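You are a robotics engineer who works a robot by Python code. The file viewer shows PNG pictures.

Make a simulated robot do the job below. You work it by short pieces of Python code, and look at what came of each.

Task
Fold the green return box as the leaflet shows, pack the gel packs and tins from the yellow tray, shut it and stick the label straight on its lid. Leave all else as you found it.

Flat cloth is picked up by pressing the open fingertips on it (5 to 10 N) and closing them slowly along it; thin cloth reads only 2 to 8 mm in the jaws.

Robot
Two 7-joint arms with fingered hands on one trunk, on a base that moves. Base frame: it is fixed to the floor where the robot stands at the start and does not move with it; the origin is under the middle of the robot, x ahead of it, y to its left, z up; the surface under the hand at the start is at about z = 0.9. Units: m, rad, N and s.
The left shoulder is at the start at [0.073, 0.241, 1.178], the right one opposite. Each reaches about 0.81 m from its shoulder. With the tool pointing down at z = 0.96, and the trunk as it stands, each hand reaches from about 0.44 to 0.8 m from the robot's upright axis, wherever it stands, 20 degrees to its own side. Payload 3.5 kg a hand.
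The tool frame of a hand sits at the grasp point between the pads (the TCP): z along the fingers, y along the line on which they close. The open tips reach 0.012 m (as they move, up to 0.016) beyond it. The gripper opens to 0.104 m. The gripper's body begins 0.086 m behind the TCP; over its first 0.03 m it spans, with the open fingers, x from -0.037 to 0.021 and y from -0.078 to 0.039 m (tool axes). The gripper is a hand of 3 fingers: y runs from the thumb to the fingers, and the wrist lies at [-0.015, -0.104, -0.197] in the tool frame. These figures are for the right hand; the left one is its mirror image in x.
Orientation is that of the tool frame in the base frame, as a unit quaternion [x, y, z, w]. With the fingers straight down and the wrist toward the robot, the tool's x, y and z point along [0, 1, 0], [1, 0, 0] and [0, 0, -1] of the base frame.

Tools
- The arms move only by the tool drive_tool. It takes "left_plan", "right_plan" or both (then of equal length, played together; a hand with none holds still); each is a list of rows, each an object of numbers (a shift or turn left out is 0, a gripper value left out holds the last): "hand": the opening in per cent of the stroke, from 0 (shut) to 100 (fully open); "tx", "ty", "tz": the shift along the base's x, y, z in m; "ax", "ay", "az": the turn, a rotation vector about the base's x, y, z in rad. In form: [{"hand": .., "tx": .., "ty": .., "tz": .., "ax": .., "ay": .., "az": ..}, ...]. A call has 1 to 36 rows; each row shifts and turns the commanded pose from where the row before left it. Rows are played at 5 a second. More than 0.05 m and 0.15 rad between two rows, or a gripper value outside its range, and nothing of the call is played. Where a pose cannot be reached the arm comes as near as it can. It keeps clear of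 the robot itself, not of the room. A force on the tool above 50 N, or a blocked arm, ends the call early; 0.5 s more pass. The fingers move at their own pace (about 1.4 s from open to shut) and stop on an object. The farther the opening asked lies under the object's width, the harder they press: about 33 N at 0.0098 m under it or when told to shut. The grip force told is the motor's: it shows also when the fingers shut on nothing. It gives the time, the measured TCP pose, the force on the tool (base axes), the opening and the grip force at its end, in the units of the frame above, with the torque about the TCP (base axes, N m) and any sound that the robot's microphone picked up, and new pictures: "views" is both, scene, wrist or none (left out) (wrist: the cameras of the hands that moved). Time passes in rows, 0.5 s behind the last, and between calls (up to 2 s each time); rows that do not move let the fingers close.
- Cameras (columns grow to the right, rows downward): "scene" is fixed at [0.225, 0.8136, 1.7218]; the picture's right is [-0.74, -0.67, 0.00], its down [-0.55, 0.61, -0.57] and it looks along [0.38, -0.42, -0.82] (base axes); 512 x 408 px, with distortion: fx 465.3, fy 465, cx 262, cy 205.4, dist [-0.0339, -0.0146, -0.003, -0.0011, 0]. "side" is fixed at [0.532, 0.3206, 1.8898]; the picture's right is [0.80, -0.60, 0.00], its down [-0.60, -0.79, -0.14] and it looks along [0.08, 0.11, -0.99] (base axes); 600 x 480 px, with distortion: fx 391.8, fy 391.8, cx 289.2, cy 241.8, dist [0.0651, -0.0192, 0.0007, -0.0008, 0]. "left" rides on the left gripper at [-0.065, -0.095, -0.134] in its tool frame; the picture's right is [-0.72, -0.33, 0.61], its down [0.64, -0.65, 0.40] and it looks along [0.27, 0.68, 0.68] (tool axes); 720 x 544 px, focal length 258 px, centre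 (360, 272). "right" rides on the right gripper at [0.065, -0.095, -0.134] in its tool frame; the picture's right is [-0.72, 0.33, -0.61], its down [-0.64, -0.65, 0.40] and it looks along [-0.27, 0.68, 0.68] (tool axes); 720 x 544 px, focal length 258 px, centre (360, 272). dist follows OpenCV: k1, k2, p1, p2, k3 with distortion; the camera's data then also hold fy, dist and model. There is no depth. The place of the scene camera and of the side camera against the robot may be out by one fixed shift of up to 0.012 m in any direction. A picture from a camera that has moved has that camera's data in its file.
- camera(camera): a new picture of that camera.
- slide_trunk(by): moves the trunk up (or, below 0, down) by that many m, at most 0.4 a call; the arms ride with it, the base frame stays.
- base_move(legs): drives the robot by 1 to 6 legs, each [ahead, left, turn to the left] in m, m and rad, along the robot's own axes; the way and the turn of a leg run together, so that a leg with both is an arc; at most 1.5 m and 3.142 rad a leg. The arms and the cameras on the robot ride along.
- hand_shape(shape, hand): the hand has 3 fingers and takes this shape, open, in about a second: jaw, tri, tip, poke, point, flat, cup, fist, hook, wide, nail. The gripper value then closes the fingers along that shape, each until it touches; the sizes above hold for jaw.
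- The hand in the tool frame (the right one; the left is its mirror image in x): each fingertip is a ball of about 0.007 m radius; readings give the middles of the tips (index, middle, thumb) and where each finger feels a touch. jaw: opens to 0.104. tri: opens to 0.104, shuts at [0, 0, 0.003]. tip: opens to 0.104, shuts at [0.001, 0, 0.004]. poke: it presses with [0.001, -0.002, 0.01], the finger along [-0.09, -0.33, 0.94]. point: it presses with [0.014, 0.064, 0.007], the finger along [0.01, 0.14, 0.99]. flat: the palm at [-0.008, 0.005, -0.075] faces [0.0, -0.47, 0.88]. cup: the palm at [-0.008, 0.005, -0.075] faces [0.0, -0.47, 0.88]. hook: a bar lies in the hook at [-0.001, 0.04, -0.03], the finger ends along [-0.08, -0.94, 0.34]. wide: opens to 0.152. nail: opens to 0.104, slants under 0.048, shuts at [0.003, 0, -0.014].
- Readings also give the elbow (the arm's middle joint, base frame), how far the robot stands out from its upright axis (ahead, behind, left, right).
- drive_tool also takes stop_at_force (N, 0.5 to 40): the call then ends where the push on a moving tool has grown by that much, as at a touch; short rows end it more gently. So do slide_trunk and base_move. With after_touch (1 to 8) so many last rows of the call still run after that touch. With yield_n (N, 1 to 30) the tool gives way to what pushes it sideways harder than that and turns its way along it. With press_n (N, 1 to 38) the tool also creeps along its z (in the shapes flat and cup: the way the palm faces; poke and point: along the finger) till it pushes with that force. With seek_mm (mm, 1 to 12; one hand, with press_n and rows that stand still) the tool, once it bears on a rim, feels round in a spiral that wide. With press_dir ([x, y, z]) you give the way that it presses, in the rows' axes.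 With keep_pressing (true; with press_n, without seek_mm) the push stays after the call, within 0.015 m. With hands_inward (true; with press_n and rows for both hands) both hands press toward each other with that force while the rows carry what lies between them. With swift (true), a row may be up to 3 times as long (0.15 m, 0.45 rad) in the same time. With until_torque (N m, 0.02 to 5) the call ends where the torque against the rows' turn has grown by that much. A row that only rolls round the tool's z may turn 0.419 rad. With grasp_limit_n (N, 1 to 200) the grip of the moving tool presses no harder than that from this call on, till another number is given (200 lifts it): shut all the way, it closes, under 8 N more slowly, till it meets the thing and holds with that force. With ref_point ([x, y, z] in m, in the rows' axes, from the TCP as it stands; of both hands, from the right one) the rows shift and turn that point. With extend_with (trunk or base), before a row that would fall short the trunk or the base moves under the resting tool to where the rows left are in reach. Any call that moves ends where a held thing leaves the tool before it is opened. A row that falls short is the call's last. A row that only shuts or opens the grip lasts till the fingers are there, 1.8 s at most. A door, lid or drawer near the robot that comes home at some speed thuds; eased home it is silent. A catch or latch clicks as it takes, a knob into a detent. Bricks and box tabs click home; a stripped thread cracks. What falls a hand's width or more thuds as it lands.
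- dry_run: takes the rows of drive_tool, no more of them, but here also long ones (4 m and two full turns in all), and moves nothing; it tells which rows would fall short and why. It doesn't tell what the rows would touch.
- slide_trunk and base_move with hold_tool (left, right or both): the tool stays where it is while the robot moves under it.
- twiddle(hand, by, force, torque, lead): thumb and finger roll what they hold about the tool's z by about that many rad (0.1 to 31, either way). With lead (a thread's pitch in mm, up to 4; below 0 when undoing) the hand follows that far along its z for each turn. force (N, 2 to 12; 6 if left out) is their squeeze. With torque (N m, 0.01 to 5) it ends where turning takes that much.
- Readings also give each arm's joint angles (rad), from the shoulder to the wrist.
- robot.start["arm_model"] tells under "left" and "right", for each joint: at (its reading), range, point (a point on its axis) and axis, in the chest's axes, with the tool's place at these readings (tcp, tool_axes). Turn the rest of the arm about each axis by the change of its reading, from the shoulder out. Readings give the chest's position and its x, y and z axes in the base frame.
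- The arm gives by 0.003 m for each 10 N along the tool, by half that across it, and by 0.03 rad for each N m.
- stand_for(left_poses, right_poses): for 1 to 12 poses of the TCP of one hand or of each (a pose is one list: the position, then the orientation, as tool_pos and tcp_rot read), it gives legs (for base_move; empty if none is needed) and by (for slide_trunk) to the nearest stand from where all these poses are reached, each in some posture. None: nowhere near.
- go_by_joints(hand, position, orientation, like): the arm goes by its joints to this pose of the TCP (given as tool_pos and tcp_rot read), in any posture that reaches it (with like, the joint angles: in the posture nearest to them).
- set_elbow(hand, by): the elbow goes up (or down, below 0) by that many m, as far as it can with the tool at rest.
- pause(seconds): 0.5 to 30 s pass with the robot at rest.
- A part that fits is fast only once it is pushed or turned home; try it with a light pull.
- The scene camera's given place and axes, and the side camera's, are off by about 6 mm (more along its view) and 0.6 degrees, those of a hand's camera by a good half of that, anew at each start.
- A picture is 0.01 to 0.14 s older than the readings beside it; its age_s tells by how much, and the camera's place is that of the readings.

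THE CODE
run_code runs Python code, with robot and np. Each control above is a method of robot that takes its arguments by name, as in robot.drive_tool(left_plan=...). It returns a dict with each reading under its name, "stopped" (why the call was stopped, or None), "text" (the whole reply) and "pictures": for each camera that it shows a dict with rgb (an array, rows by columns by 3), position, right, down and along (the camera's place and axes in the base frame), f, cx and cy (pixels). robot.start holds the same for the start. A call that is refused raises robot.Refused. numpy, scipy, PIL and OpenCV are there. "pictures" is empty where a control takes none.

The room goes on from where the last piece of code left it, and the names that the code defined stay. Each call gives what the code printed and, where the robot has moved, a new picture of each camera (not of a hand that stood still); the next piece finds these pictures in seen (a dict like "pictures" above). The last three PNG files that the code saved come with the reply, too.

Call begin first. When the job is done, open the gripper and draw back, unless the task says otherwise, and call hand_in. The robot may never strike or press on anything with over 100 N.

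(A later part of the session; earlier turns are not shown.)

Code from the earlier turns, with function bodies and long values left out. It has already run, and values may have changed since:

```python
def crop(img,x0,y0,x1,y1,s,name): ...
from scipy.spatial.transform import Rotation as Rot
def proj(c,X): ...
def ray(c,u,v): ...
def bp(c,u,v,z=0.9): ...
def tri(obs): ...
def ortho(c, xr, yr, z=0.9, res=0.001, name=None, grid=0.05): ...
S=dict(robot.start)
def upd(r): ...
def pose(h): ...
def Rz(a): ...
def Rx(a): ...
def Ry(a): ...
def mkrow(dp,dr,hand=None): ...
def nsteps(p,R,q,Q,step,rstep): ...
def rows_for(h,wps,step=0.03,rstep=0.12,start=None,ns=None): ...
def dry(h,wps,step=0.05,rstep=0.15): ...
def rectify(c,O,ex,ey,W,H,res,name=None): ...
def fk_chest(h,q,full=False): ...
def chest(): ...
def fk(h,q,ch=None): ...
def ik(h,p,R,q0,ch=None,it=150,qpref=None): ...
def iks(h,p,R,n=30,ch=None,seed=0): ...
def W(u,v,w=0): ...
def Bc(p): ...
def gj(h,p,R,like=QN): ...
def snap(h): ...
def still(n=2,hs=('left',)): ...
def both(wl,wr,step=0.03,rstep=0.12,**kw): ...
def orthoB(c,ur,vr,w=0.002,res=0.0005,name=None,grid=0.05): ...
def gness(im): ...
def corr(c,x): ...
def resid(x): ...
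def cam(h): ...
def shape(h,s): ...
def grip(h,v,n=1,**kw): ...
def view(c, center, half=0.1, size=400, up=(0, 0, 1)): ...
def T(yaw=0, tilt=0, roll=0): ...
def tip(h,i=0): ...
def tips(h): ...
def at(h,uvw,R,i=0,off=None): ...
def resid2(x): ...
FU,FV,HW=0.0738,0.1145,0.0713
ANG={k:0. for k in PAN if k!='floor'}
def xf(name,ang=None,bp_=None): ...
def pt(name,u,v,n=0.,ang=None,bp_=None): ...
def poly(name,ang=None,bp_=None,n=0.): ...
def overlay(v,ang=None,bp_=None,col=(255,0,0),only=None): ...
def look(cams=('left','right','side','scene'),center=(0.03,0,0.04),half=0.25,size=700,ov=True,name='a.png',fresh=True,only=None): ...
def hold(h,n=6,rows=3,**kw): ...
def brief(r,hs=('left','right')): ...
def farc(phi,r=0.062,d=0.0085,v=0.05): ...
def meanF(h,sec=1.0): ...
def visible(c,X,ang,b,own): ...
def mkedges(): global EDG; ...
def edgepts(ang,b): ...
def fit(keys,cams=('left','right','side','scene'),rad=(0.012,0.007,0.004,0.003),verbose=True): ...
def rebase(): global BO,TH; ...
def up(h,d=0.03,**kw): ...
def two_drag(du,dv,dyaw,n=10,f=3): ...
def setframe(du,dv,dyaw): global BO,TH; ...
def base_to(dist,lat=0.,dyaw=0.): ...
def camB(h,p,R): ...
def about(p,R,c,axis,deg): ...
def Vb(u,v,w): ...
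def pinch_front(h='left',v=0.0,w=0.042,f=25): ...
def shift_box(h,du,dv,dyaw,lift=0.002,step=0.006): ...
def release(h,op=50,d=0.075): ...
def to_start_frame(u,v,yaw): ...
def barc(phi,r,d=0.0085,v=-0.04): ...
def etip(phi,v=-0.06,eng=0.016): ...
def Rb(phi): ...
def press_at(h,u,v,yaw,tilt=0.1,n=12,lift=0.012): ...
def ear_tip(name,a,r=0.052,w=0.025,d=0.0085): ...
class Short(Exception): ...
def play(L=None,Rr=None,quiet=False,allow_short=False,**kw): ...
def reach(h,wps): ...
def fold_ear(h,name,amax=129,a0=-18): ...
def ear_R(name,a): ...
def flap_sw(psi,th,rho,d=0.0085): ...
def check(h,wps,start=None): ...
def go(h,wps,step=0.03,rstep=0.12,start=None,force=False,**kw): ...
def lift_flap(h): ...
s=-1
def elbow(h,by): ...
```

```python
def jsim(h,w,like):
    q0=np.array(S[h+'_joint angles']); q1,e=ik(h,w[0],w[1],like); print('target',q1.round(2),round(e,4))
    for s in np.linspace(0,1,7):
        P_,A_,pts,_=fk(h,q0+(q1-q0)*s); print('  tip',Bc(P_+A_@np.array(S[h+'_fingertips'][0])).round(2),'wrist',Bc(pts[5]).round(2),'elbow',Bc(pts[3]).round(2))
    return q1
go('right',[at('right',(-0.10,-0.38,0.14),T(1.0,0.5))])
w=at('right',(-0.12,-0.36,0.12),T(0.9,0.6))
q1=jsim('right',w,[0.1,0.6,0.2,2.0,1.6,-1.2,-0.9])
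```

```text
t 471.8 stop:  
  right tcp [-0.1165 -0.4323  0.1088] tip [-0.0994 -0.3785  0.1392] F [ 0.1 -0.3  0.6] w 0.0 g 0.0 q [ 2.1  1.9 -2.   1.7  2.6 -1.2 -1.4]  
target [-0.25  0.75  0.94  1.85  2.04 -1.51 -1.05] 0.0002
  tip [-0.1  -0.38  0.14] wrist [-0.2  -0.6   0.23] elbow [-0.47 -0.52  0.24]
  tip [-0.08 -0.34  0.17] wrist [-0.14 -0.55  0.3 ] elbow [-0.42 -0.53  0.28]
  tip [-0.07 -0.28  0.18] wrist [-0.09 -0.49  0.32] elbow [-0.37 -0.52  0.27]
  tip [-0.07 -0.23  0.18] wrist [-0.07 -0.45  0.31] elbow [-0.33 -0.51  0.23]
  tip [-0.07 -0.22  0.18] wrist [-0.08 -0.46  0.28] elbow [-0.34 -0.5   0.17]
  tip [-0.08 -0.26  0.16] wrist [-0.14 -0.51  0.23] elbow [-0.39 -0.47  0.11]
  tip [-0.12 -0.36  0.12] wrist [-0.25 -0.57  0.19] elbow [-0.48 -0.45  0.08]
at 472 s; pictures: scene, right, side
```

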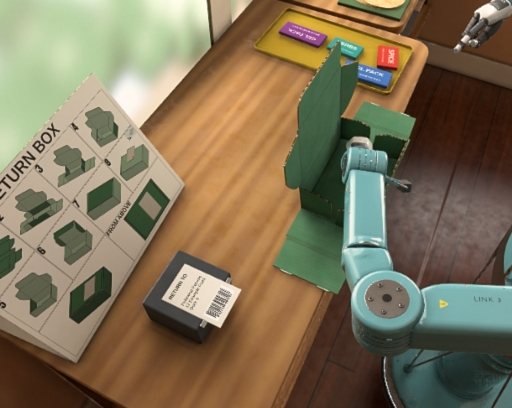

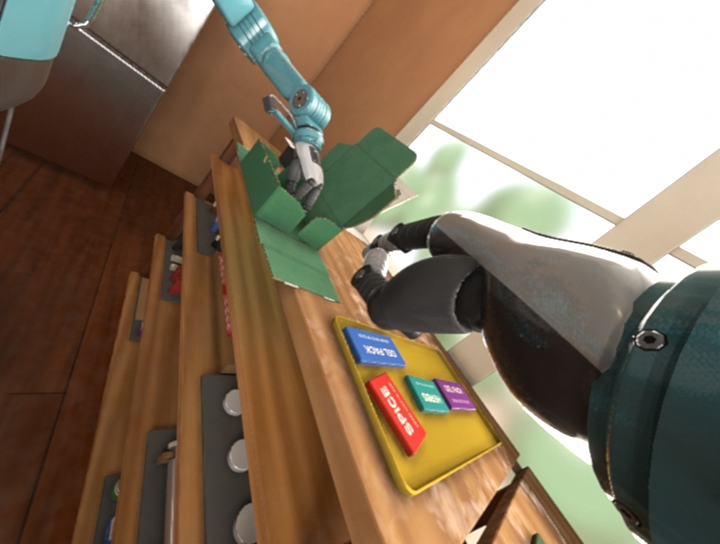

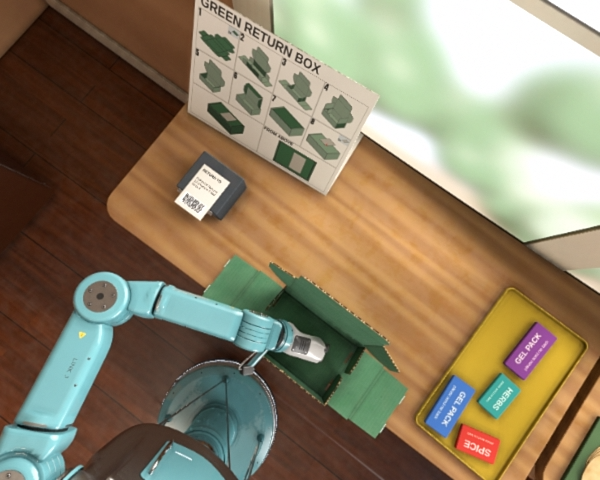

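```python
gj('right',w[0],w[1],like=q1)
lift_flap('right')
print(meanF('right'))
ANG.update(sideR=82,spR=2,inR=2); look(ov=False); fit(['u','v','yaw','sideR','inR'],rad=(0.02,0.012,0.007,0.004,0.003))
look(fresh=False,center=(0.0,-0.08,0.06),half=0.2)
```

```text
t 476.7 stop:  
  right tcp [-0.1399 -0.4096  0.0848] tip [-0.1198 -0.3601  0.1203] F [0.1 0.8 0.4] w 0.0 g 0.0 q [-0.4  0.9  0.9  1.8  2.2 -1.3 -1.2]  
t 481.8 stop:  
  right tcp [-0.0839 -0.2526 -0.069 ] tip [-0.0564 -0.2189 -0.0219] F [0.9 0.2 0.5] w 0.0 g 0.0 q [-0.4  0.3  0.4  2.   1.9 -0.7 -1.5]  
t 490.5 stop:  
  right tcp [-0.0346 -0.1879  0.0897] tip [-0.0254 -0.1332  0.1216] F [-0.3 -0.6  0.4] w 0.0 g 0.0 q [ 0.4  0.9 -0.1  2.   1.8 -1.  -0.7] touch [[0.0196, 0.0669, 0.006], -, -]
[-0.2692 -0.9631 -0.8   ]
fit {'u': -0.001, 'v': 0.0007, 'yaw': -0.0021, 'sideR': 80.4, 'inR': 14.9} n 1156 med 0.44
at 491 s; pictures: scene, right, side, a.png
```

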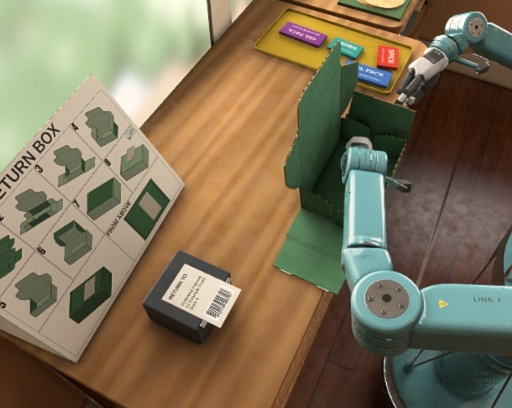

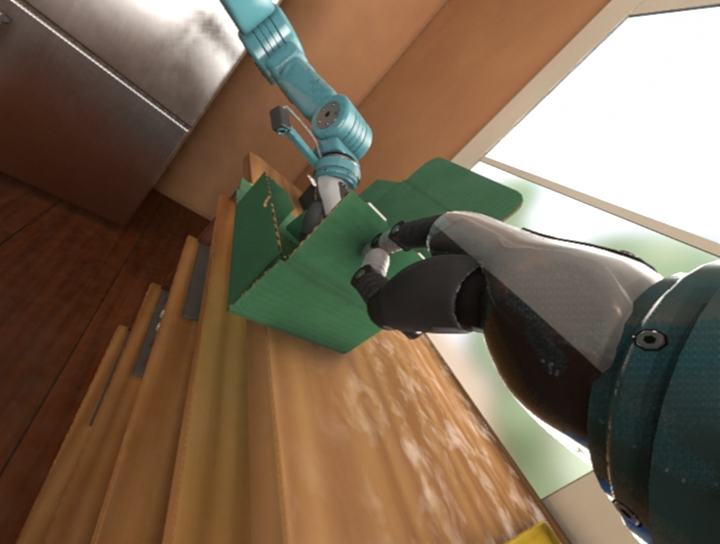

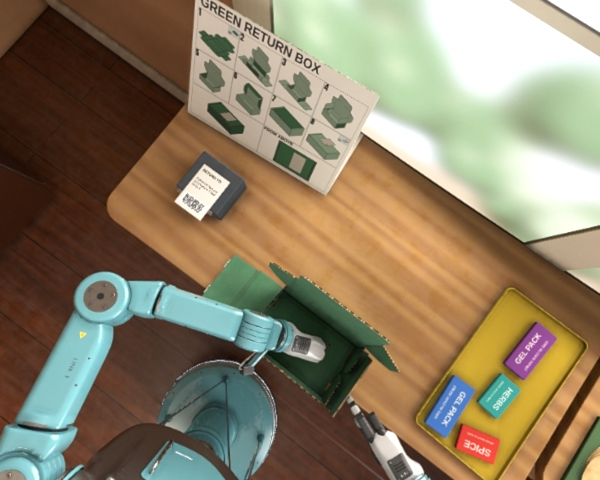

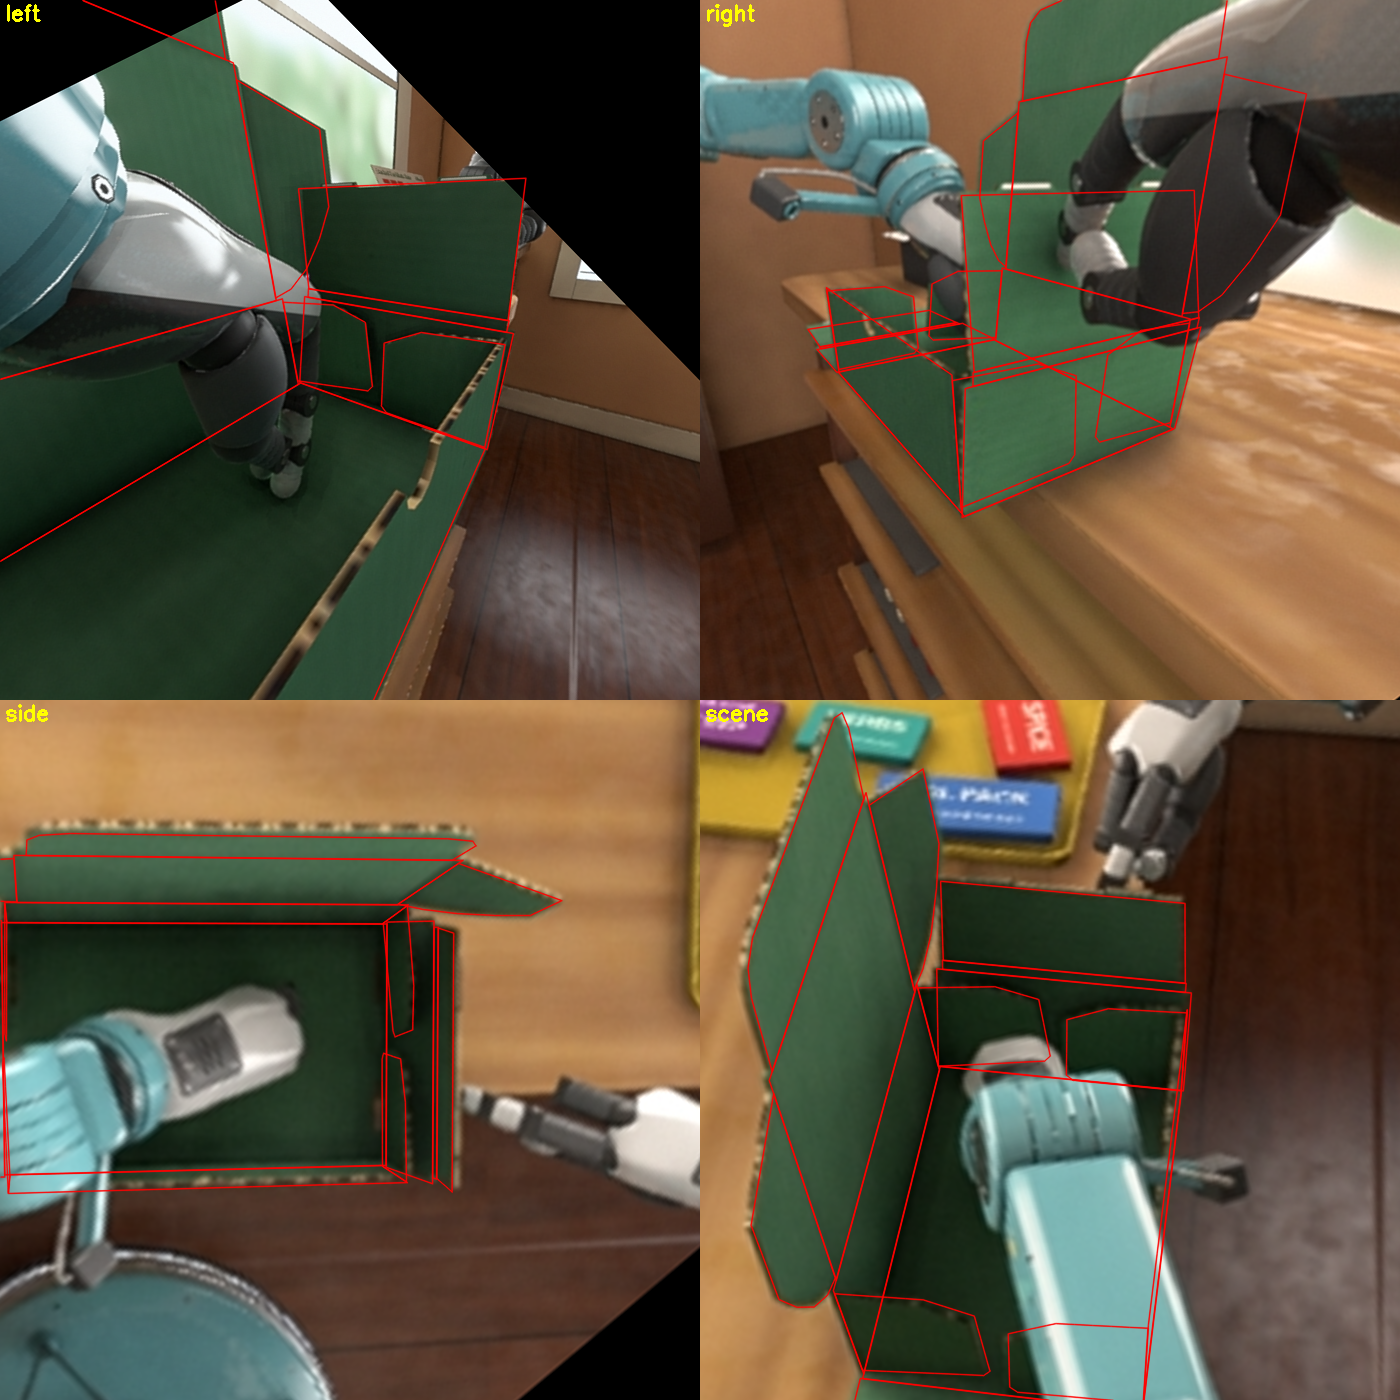

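```python
def start_roll(h,thmax=55):
    s=1 if h=='left' else -1
    def tp(psi,th): 
        q=flap_sw(psi,th,0.047); return (-0.02,s*(FV+q[0]),q[1])
    Rf=T(-s*1.15,0.5)
    go(h,[at(h,tp(*a),Rf) for a in [(86,10),(90,18),(90,30),(90,42),(90,thmax)]],step=0.01,stop_at_force=8)
    print(meanF(h))
    n='L' if s>0 else 'R'
    ANG.update({'side'+n:90,'sp'+n:thmax/2,'in'+n:thmax/2}); look(ov=False); fit(['u','v','yaw','side'+n,'sp'+n,'in'+n],rad=(0.012,0.007,0.004,0.003))
    look(fresh=False,center=(0.0,s*0.08,0.06),half=0.16,name='b.png',cams=('left','right'))
    go(h,[at(h,tp(*a),Rf) for a in [(90,35),(85,20),(70,15),(55,10),(45,5)]],step=0.015,quiet=True)
    p,R=pose(h); go(h,[(p+Vb(-0.02,s*0.03,0.03),R)],quiet=True)
    ANG.update({'side'+n:58,'sp'+n:8,'in'+n:8}); look(ov=False); fit(['u','v','yaw','side'+n,'in'+n],rad=(0.025,0.02,0.012,0.007,0.004,0.003))
    look(fresh=False,center=(0.0,s*0.08,0.06),half=0.2)
start_roll('right')
```

```text
t 494.4 stop:  
  right tcp [-0.0282 -0.135   0.0831] tip [-0.0179 -0.0775  0.1137] F [-0.5 -1.9  1.5] w 0.0001 g 0.0 q [ 0.5  0.9 -0.3  2.1  1.6 -1.  -0.5] touch [[0.0181, 0.0695, 0.0052], -, -]
[ 0.2237 -0.6855  1.5   ]
fit {'u': -0.0011, 'v': 0.0002, 'yaw': -0.0022, 'sideR': 90.4, 'spR': 41.2, 'inR': 11.6} n 1102 med 0.49
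fit {'u': -0.0008, 'v': 0.0007, 'yaw': -0.0026, 'sideR': 62.8, 'inR': 15.2} n 1143 med 0.43
at 499 s; pictures: scene, right, side, b.png, a.png
```

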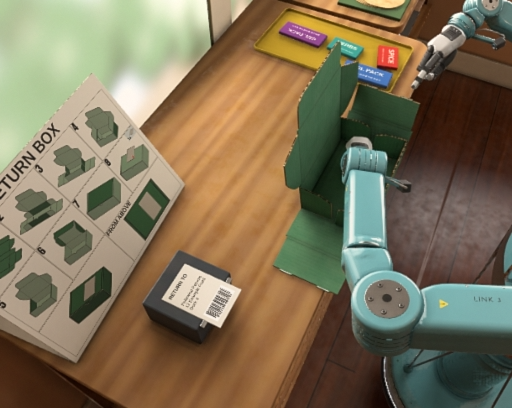

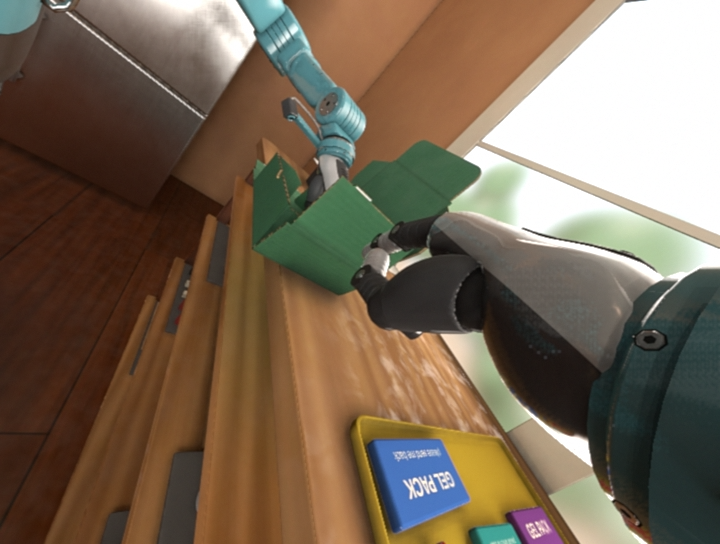

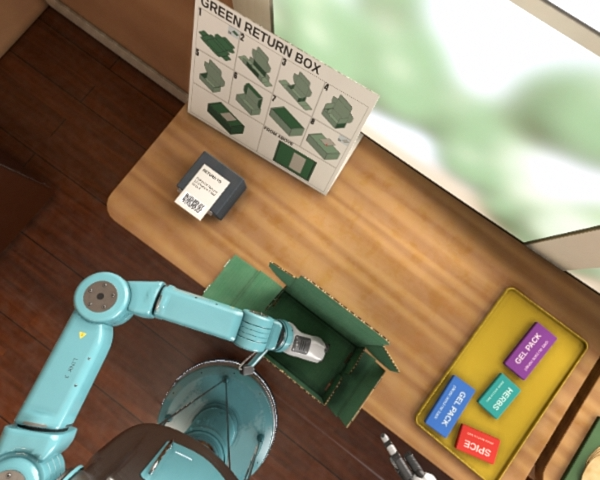

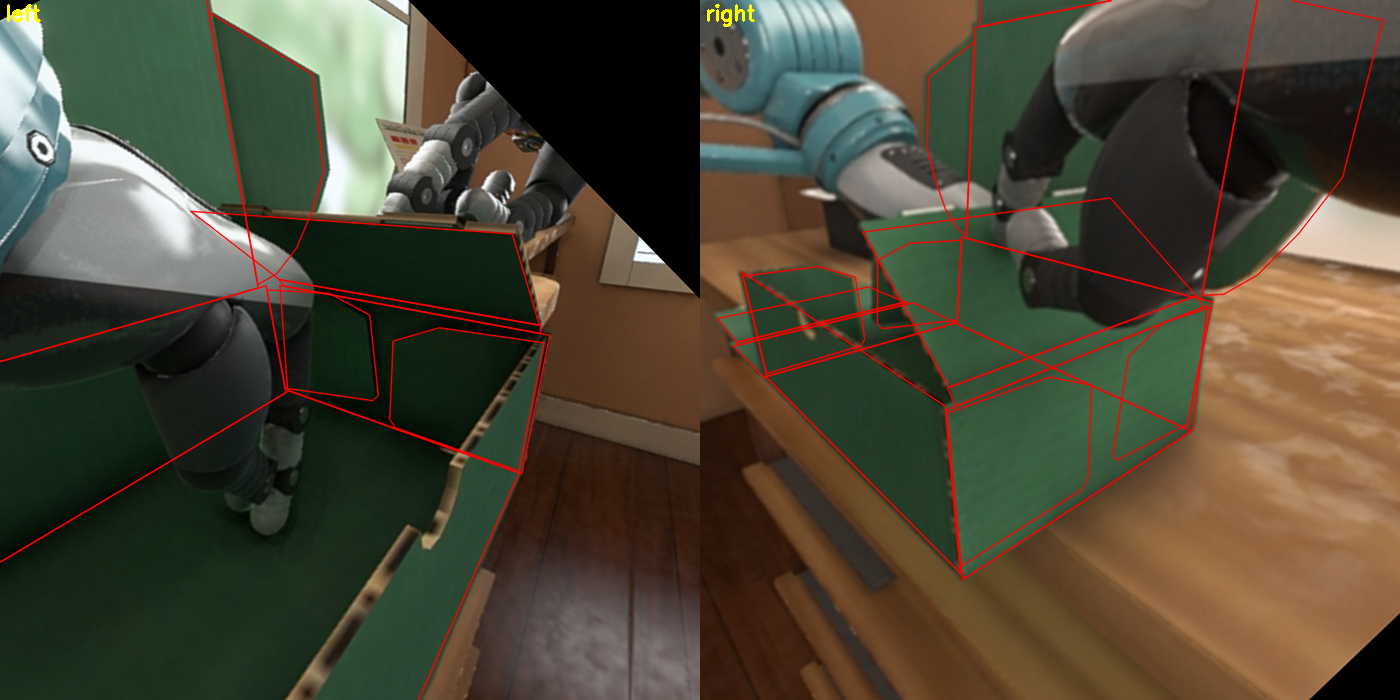

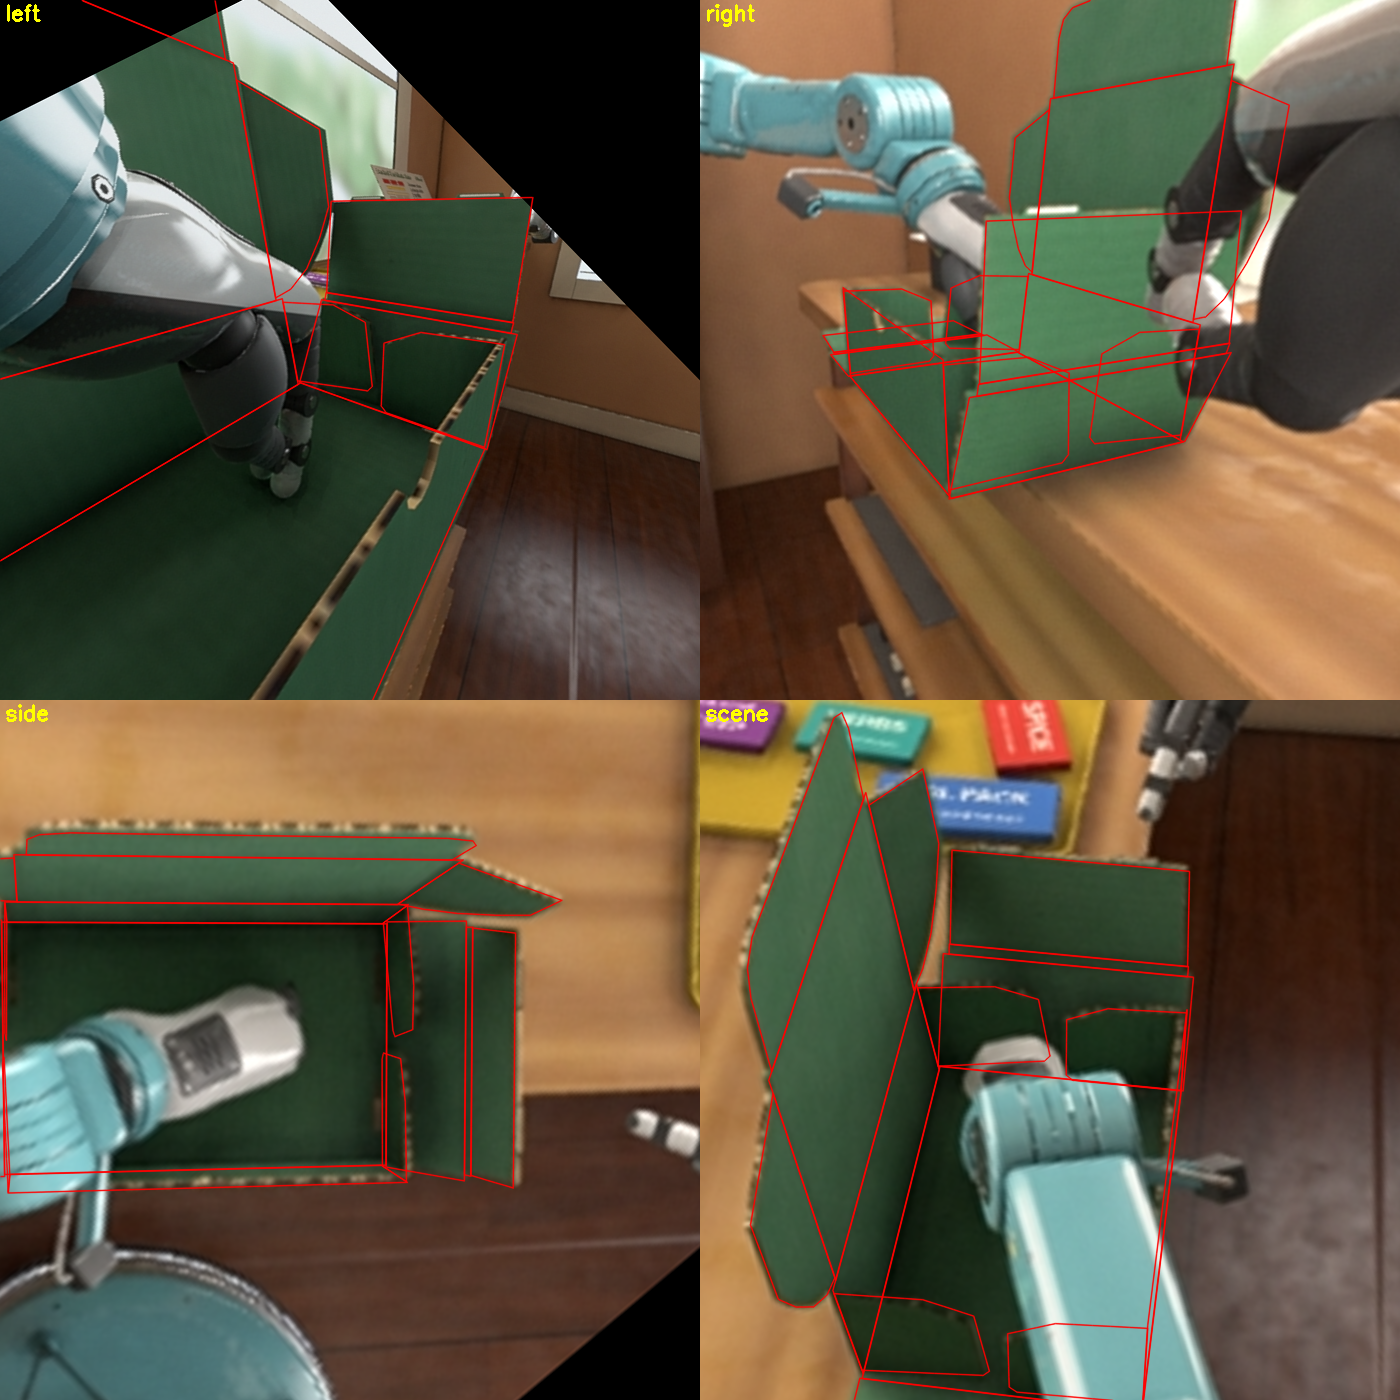

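```python
up('left',0.11,quiet=True)
go('left',[(W(-0.09,0.20,0.15),T(-1.1,0.3)),(W(-0.11,0.36,0.13),T(-1.0,0.4))],quiet=True)
shape('left','point'); shape('right','jaw')
Rh=T(0.5,0.1)
go('right',[(W(-0.09,-0.25,0.19),T(0.9,0.2),0),(W(-0.05,-0.08,0.19),T(0.6,0.1)),(W(0.005,0.015,0.12),Rh),(W(0.005,0.015,0.04),Rh)])
press_at('right',0.005,0.015,0.5,0.1,lift=0)
w=at('left',(-0.12,0.36,0.12),T(-0.9,0.6))
print(S['left_joint angles'])
q1=jsim('left',w,[-0.3,0.8,0.8,1.85,2.1,-1.4,-1.1])
```

```text
t 512.1 stop:  
  right tcp [0.0024 0.0152 0.0409] tip [0.001  0.0212 0.0375] F [ 0.1 -0.1 -0.3] w 0.0 g 33.2 q [ 1.2  0.4 -1.1  2.   0.6 -1.5  0.8]  
t 514.4 stop:  
  right tcp [0.0059 0.0173 0.0128] tip [0.0015 0.0209 0.0106] F [-0.8  2.  11.2] w 0.0 g 32.9 q [ 1.1  0.4 -1.1  2.   0.5 -1.4  0.8]  
[1.576, 1.794, -1.457, 2.063, 2.475, -0.859, -1.115]
target [-0.32  0.79  0.85  1.97  2.07 -1.34 -1.03] 0.0
  tip [-0.09  0.31  0.16] wrist [-0.19  0.52  0.27] elbow [-0.47  0.56  0.28]
  tip [-0.09  0.26  0.16] wrist [-0.15  0.48  0.29] elbow [-0.42  0.56  0.28]
  tip [-0.09  0.22  0.16] wrist [-0.12  0.44  0.29] elbow [-0.38  0.56  0.25]
  tip [-0.09  0.2   0.17] wrist [-0.11  0.44  0.28] elbow [-0.36  0.55  0.21]
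  tip [-0.09  0.22  0.17] wrist [-0.13  0.46  0.25] elbow [-0.38  0.53  0.15]
  tip [-0.09  0.27  0.16] wrist [-0.17  0.51  0.22] elbow [-0.43  0.51  0.11]
  tip [-0.12  0.36  0.12] wrist [-0.25  0.57  0.19] elbow [-0.5   0.49  0.09]
at 514 s; pictures: scene, right, left, side
```

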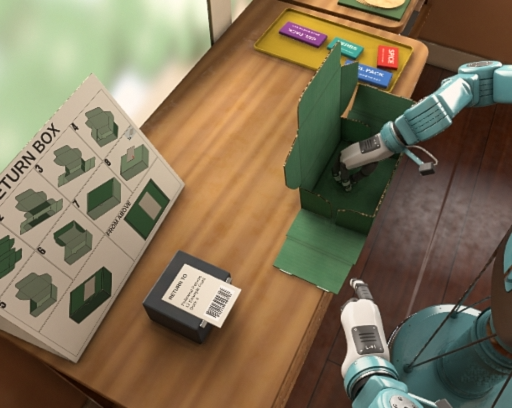

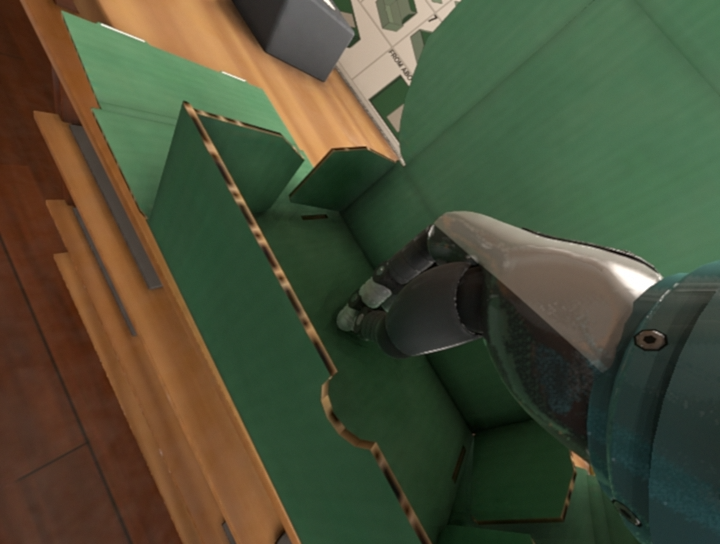

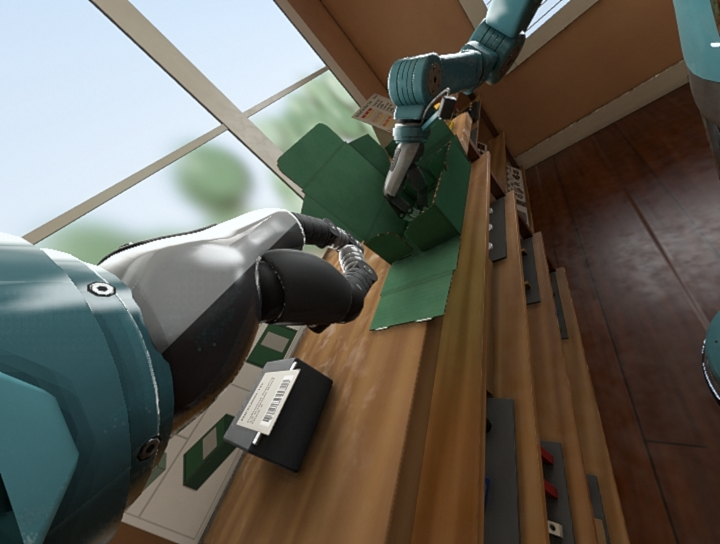

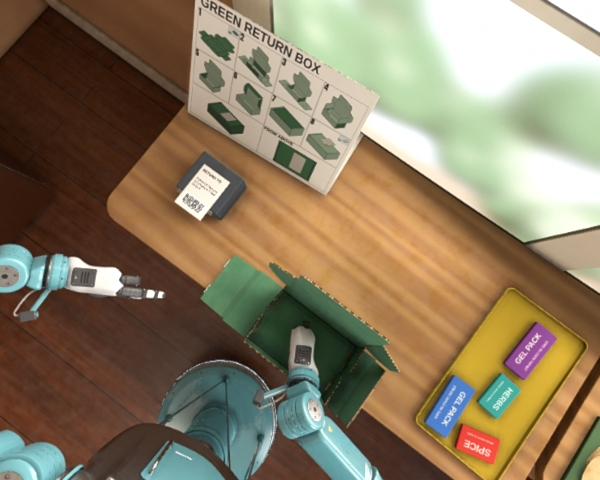

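```python
gj('left',w[0],w[1],like=q1)
look(ov=False); fit(['u','v','yaw']); rebase()
lift_flap('left')
if not S['stopped']: start_roll('left',55)
```

```text
t 518.9 stop:  
  left tcp [-0.1423  0.4085  0.0837] tip [-0.1205  0.3592  0.1197] F [ 0.2  0.5 -0.5] w 0.096 g 0.0 q [-0.3  0.8  0.8  2.   2.1 -1.3 -1.1]  
fit {'u': 0.0001, 'v': 0.0003, 'yaw': 0.0005} n 1298 med 0.49
box vs start [-0.0839 -0.0112  0.    ] 0.024
t 523.7 stop:  
  left tcp [-0.0892  0.2504 -0.0739] tip [-0.061   0.217  -0.0261] F [-0.5 -0.4 -1.1] w 0.096 g 0.0 q [-0.3  0.2  0.2  2.   1.8 -0.7 -1.5]  
t 532.5 stop:  
  left tcp [-0.0335  0.1884  0.0931] tip [-0.0242  0.1332  0.1278] F [-1.1  0.5 -0.1] w 0.0001 g 0.0 q [ 0.5  0.8 -0.2  2.   1.7 -1.1 -0.6] touch [[-0.0189, 0.0715, 0.0039], -, -]
t 535.3 stop:  
  left tcp [-0.0309  0.1359  0.0798] tip [-0.0211  0.0795  0.1122] F [0.8 1.5 1.1] w 0.0001 g 0.0 q [ 0.6  0.7 -0.3  2.1  1.5 -1.1 -0.5] touch [[-0.0182, 0.0688, 0.0038], -, -]
[0.6009 0.6625 1.    ]
fit {'u': -0.0002, 'v': 0.0001, 'yaw': -0.001, 'sideL': 92.8, 'spL': 60.6, 'inL': -13.8} n 1243 med 0.47
fit {'u': -0.0004, 'v': 0.0001, 'yaw': -0.0002, 'sideL': 60.9, 'inL': 20.7} n 1198 med 0.5
at 540 s; pictures: scene, left, side, b.png, a.png
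```

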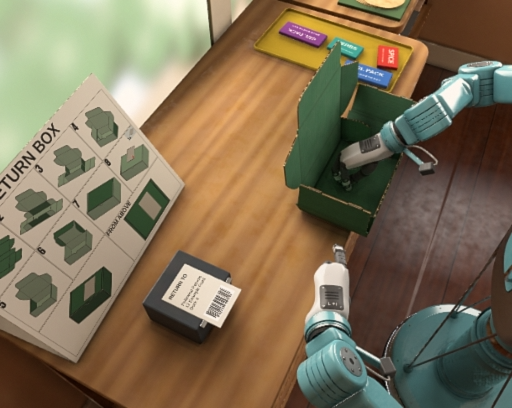

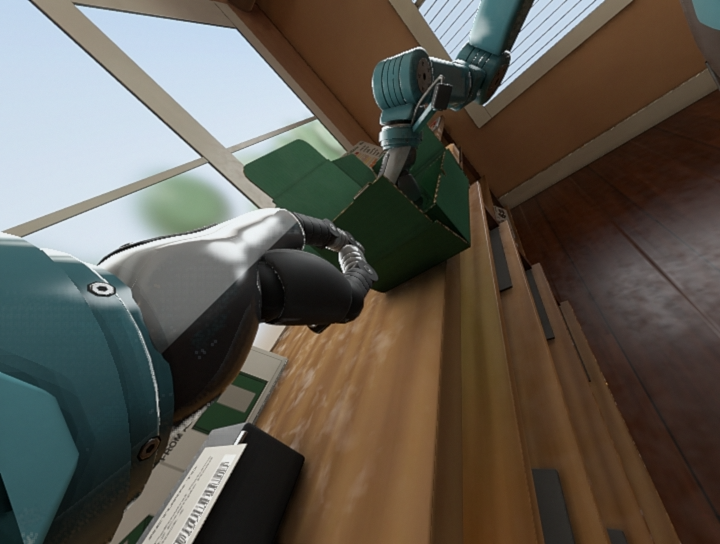

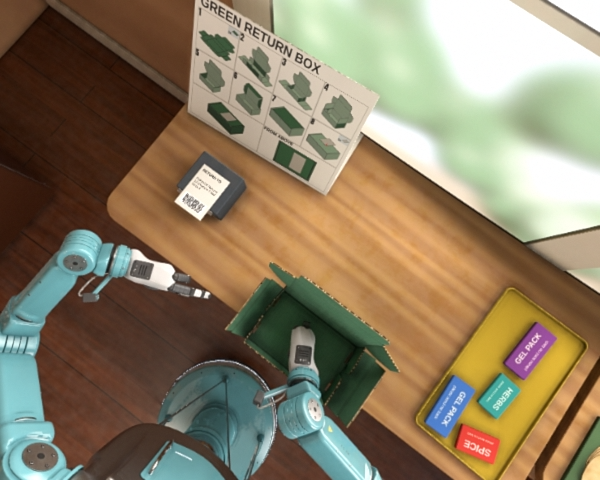

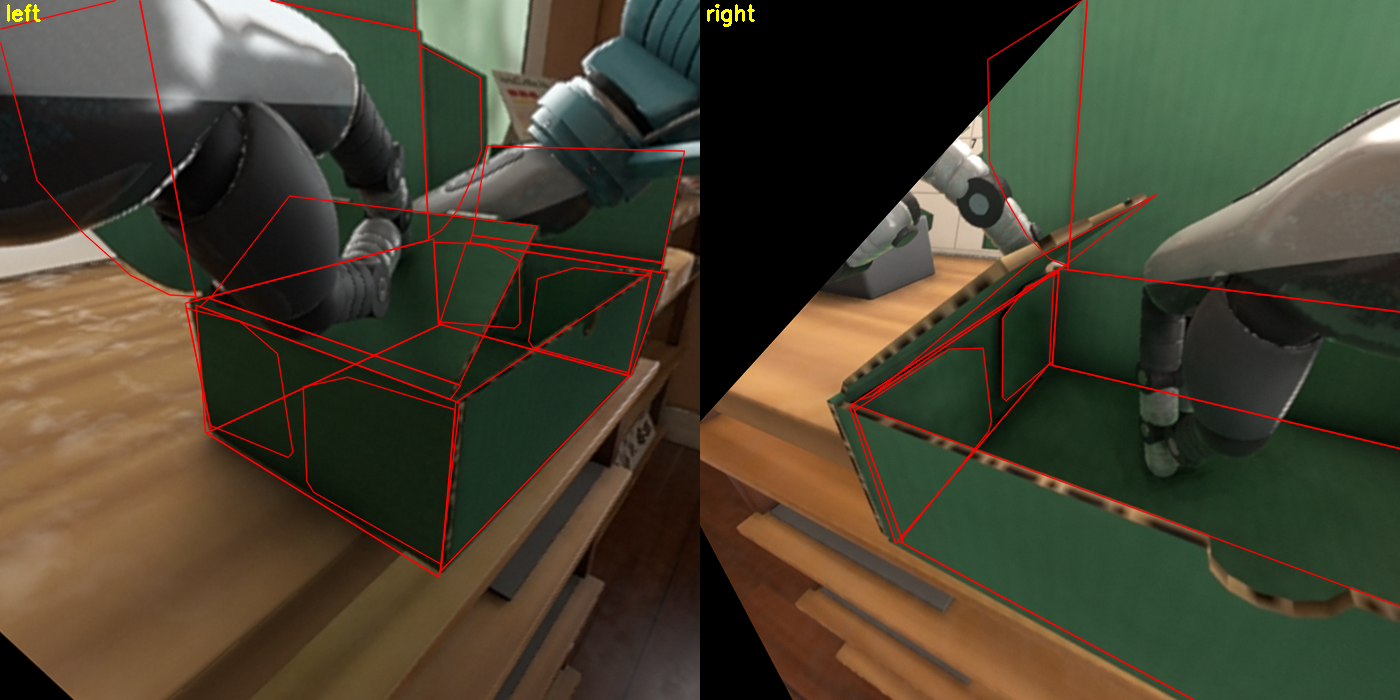

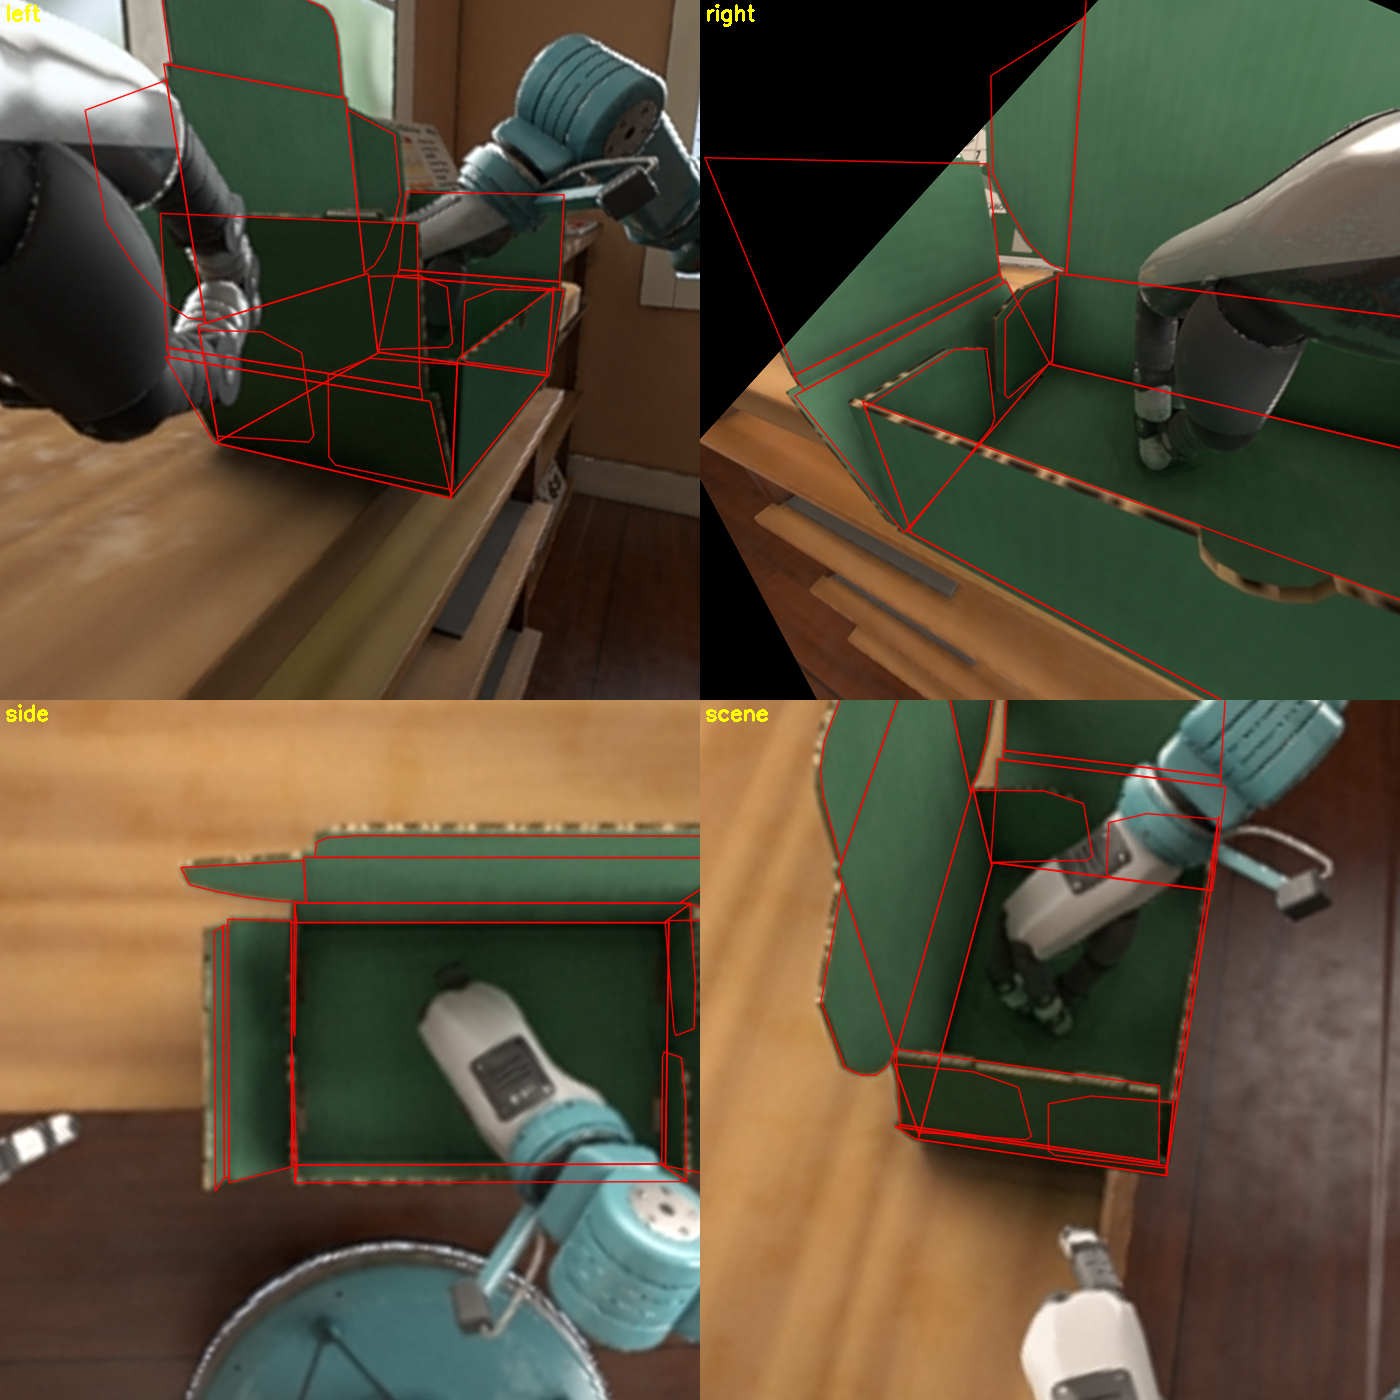

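```python
up('right',0.105,quiet=True)
ANG['front']=88
pinch_front('right')
shift_box('right',0.085,0.0,0.0,lift=0.0)
release('right')
look(ov=False); fit(['u','v','yaw'],rad=(0.02,0.012,0.007,0.004,0.003)); fit(['u','v','yaw','back','sideL','sideR','inL','inR']); rebase()
base_to(0.49,0.0)
shape('left','jaw')
look(half=0.22)
```

```text
t 549.6 stop:  
  right tcp [-0.0757  0.0005  0.0412] tip [-0.0705  0.0074  0.038 ] F [ 0.3 -0.2  1. ] w 0.001 g 24.8 q [ 1.6  0.3 -1.6  2.2  0.9 -1.7  1.8] touch [[0.0074, 0.001, 0.0032], [-0.0113, 0.0012, 0.0024], [0.0015, -0.0017, 0.0024]]
t 552.7 stop:  
  right tcp [ 0.0087 -0.0006  0.0421] tip [0.0127 0.0074 0.0391] F [-0.1  1.2  0.3] w 0.0012 g 24.8 q [ 1.6  0.3 -1.6  1.9  0.9 -1.6  1.6] touch [[0.0077, 0.0, 0.0029], [-0.0098, -0.0003, 0.0028], [0.0004, -0.0031, 0.0018]]
fit {'u': 0.0812, 'v': -0.0, 'yaw': 0.0118} n 1191 med 0.4
fit {'u': 0.0813, 'v': 0.0, 'yaw': 0.0127, 'back': 81.8, 'sideL': 63.2, 'sideR': 62.5, 'inL': 13.3, 'inR': 15.4} n 1209 med 0.38
box vs start [-0.0026 -0.0092  0.    ] 0.037
t 557.1 stop:  
  left tcp [-0.0381  0.2719  0.0855] tip [-0.0281  0.2159  0.1142] F [ 0.8 -0.5 -0.4] w 0.0958 g 0.1 q [ 0.3  0.9  0.1  1.9  1.9 -1.2 -0.9]  
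  right tcp [ 0.0159 -0.0185  0.1151] tip [ 0.0496 -0.0128  0.1095] F [-0.  -0.7 -0.1] w 0.0513 g 0.0 q [ 1.8  0.3 -1.5  1.9  1.  -1.6  1.5]  
base in B [-0.4864  0.004   0.    ] 0.001
at 558 s; pictures: scene, right, left, side, a.png
```

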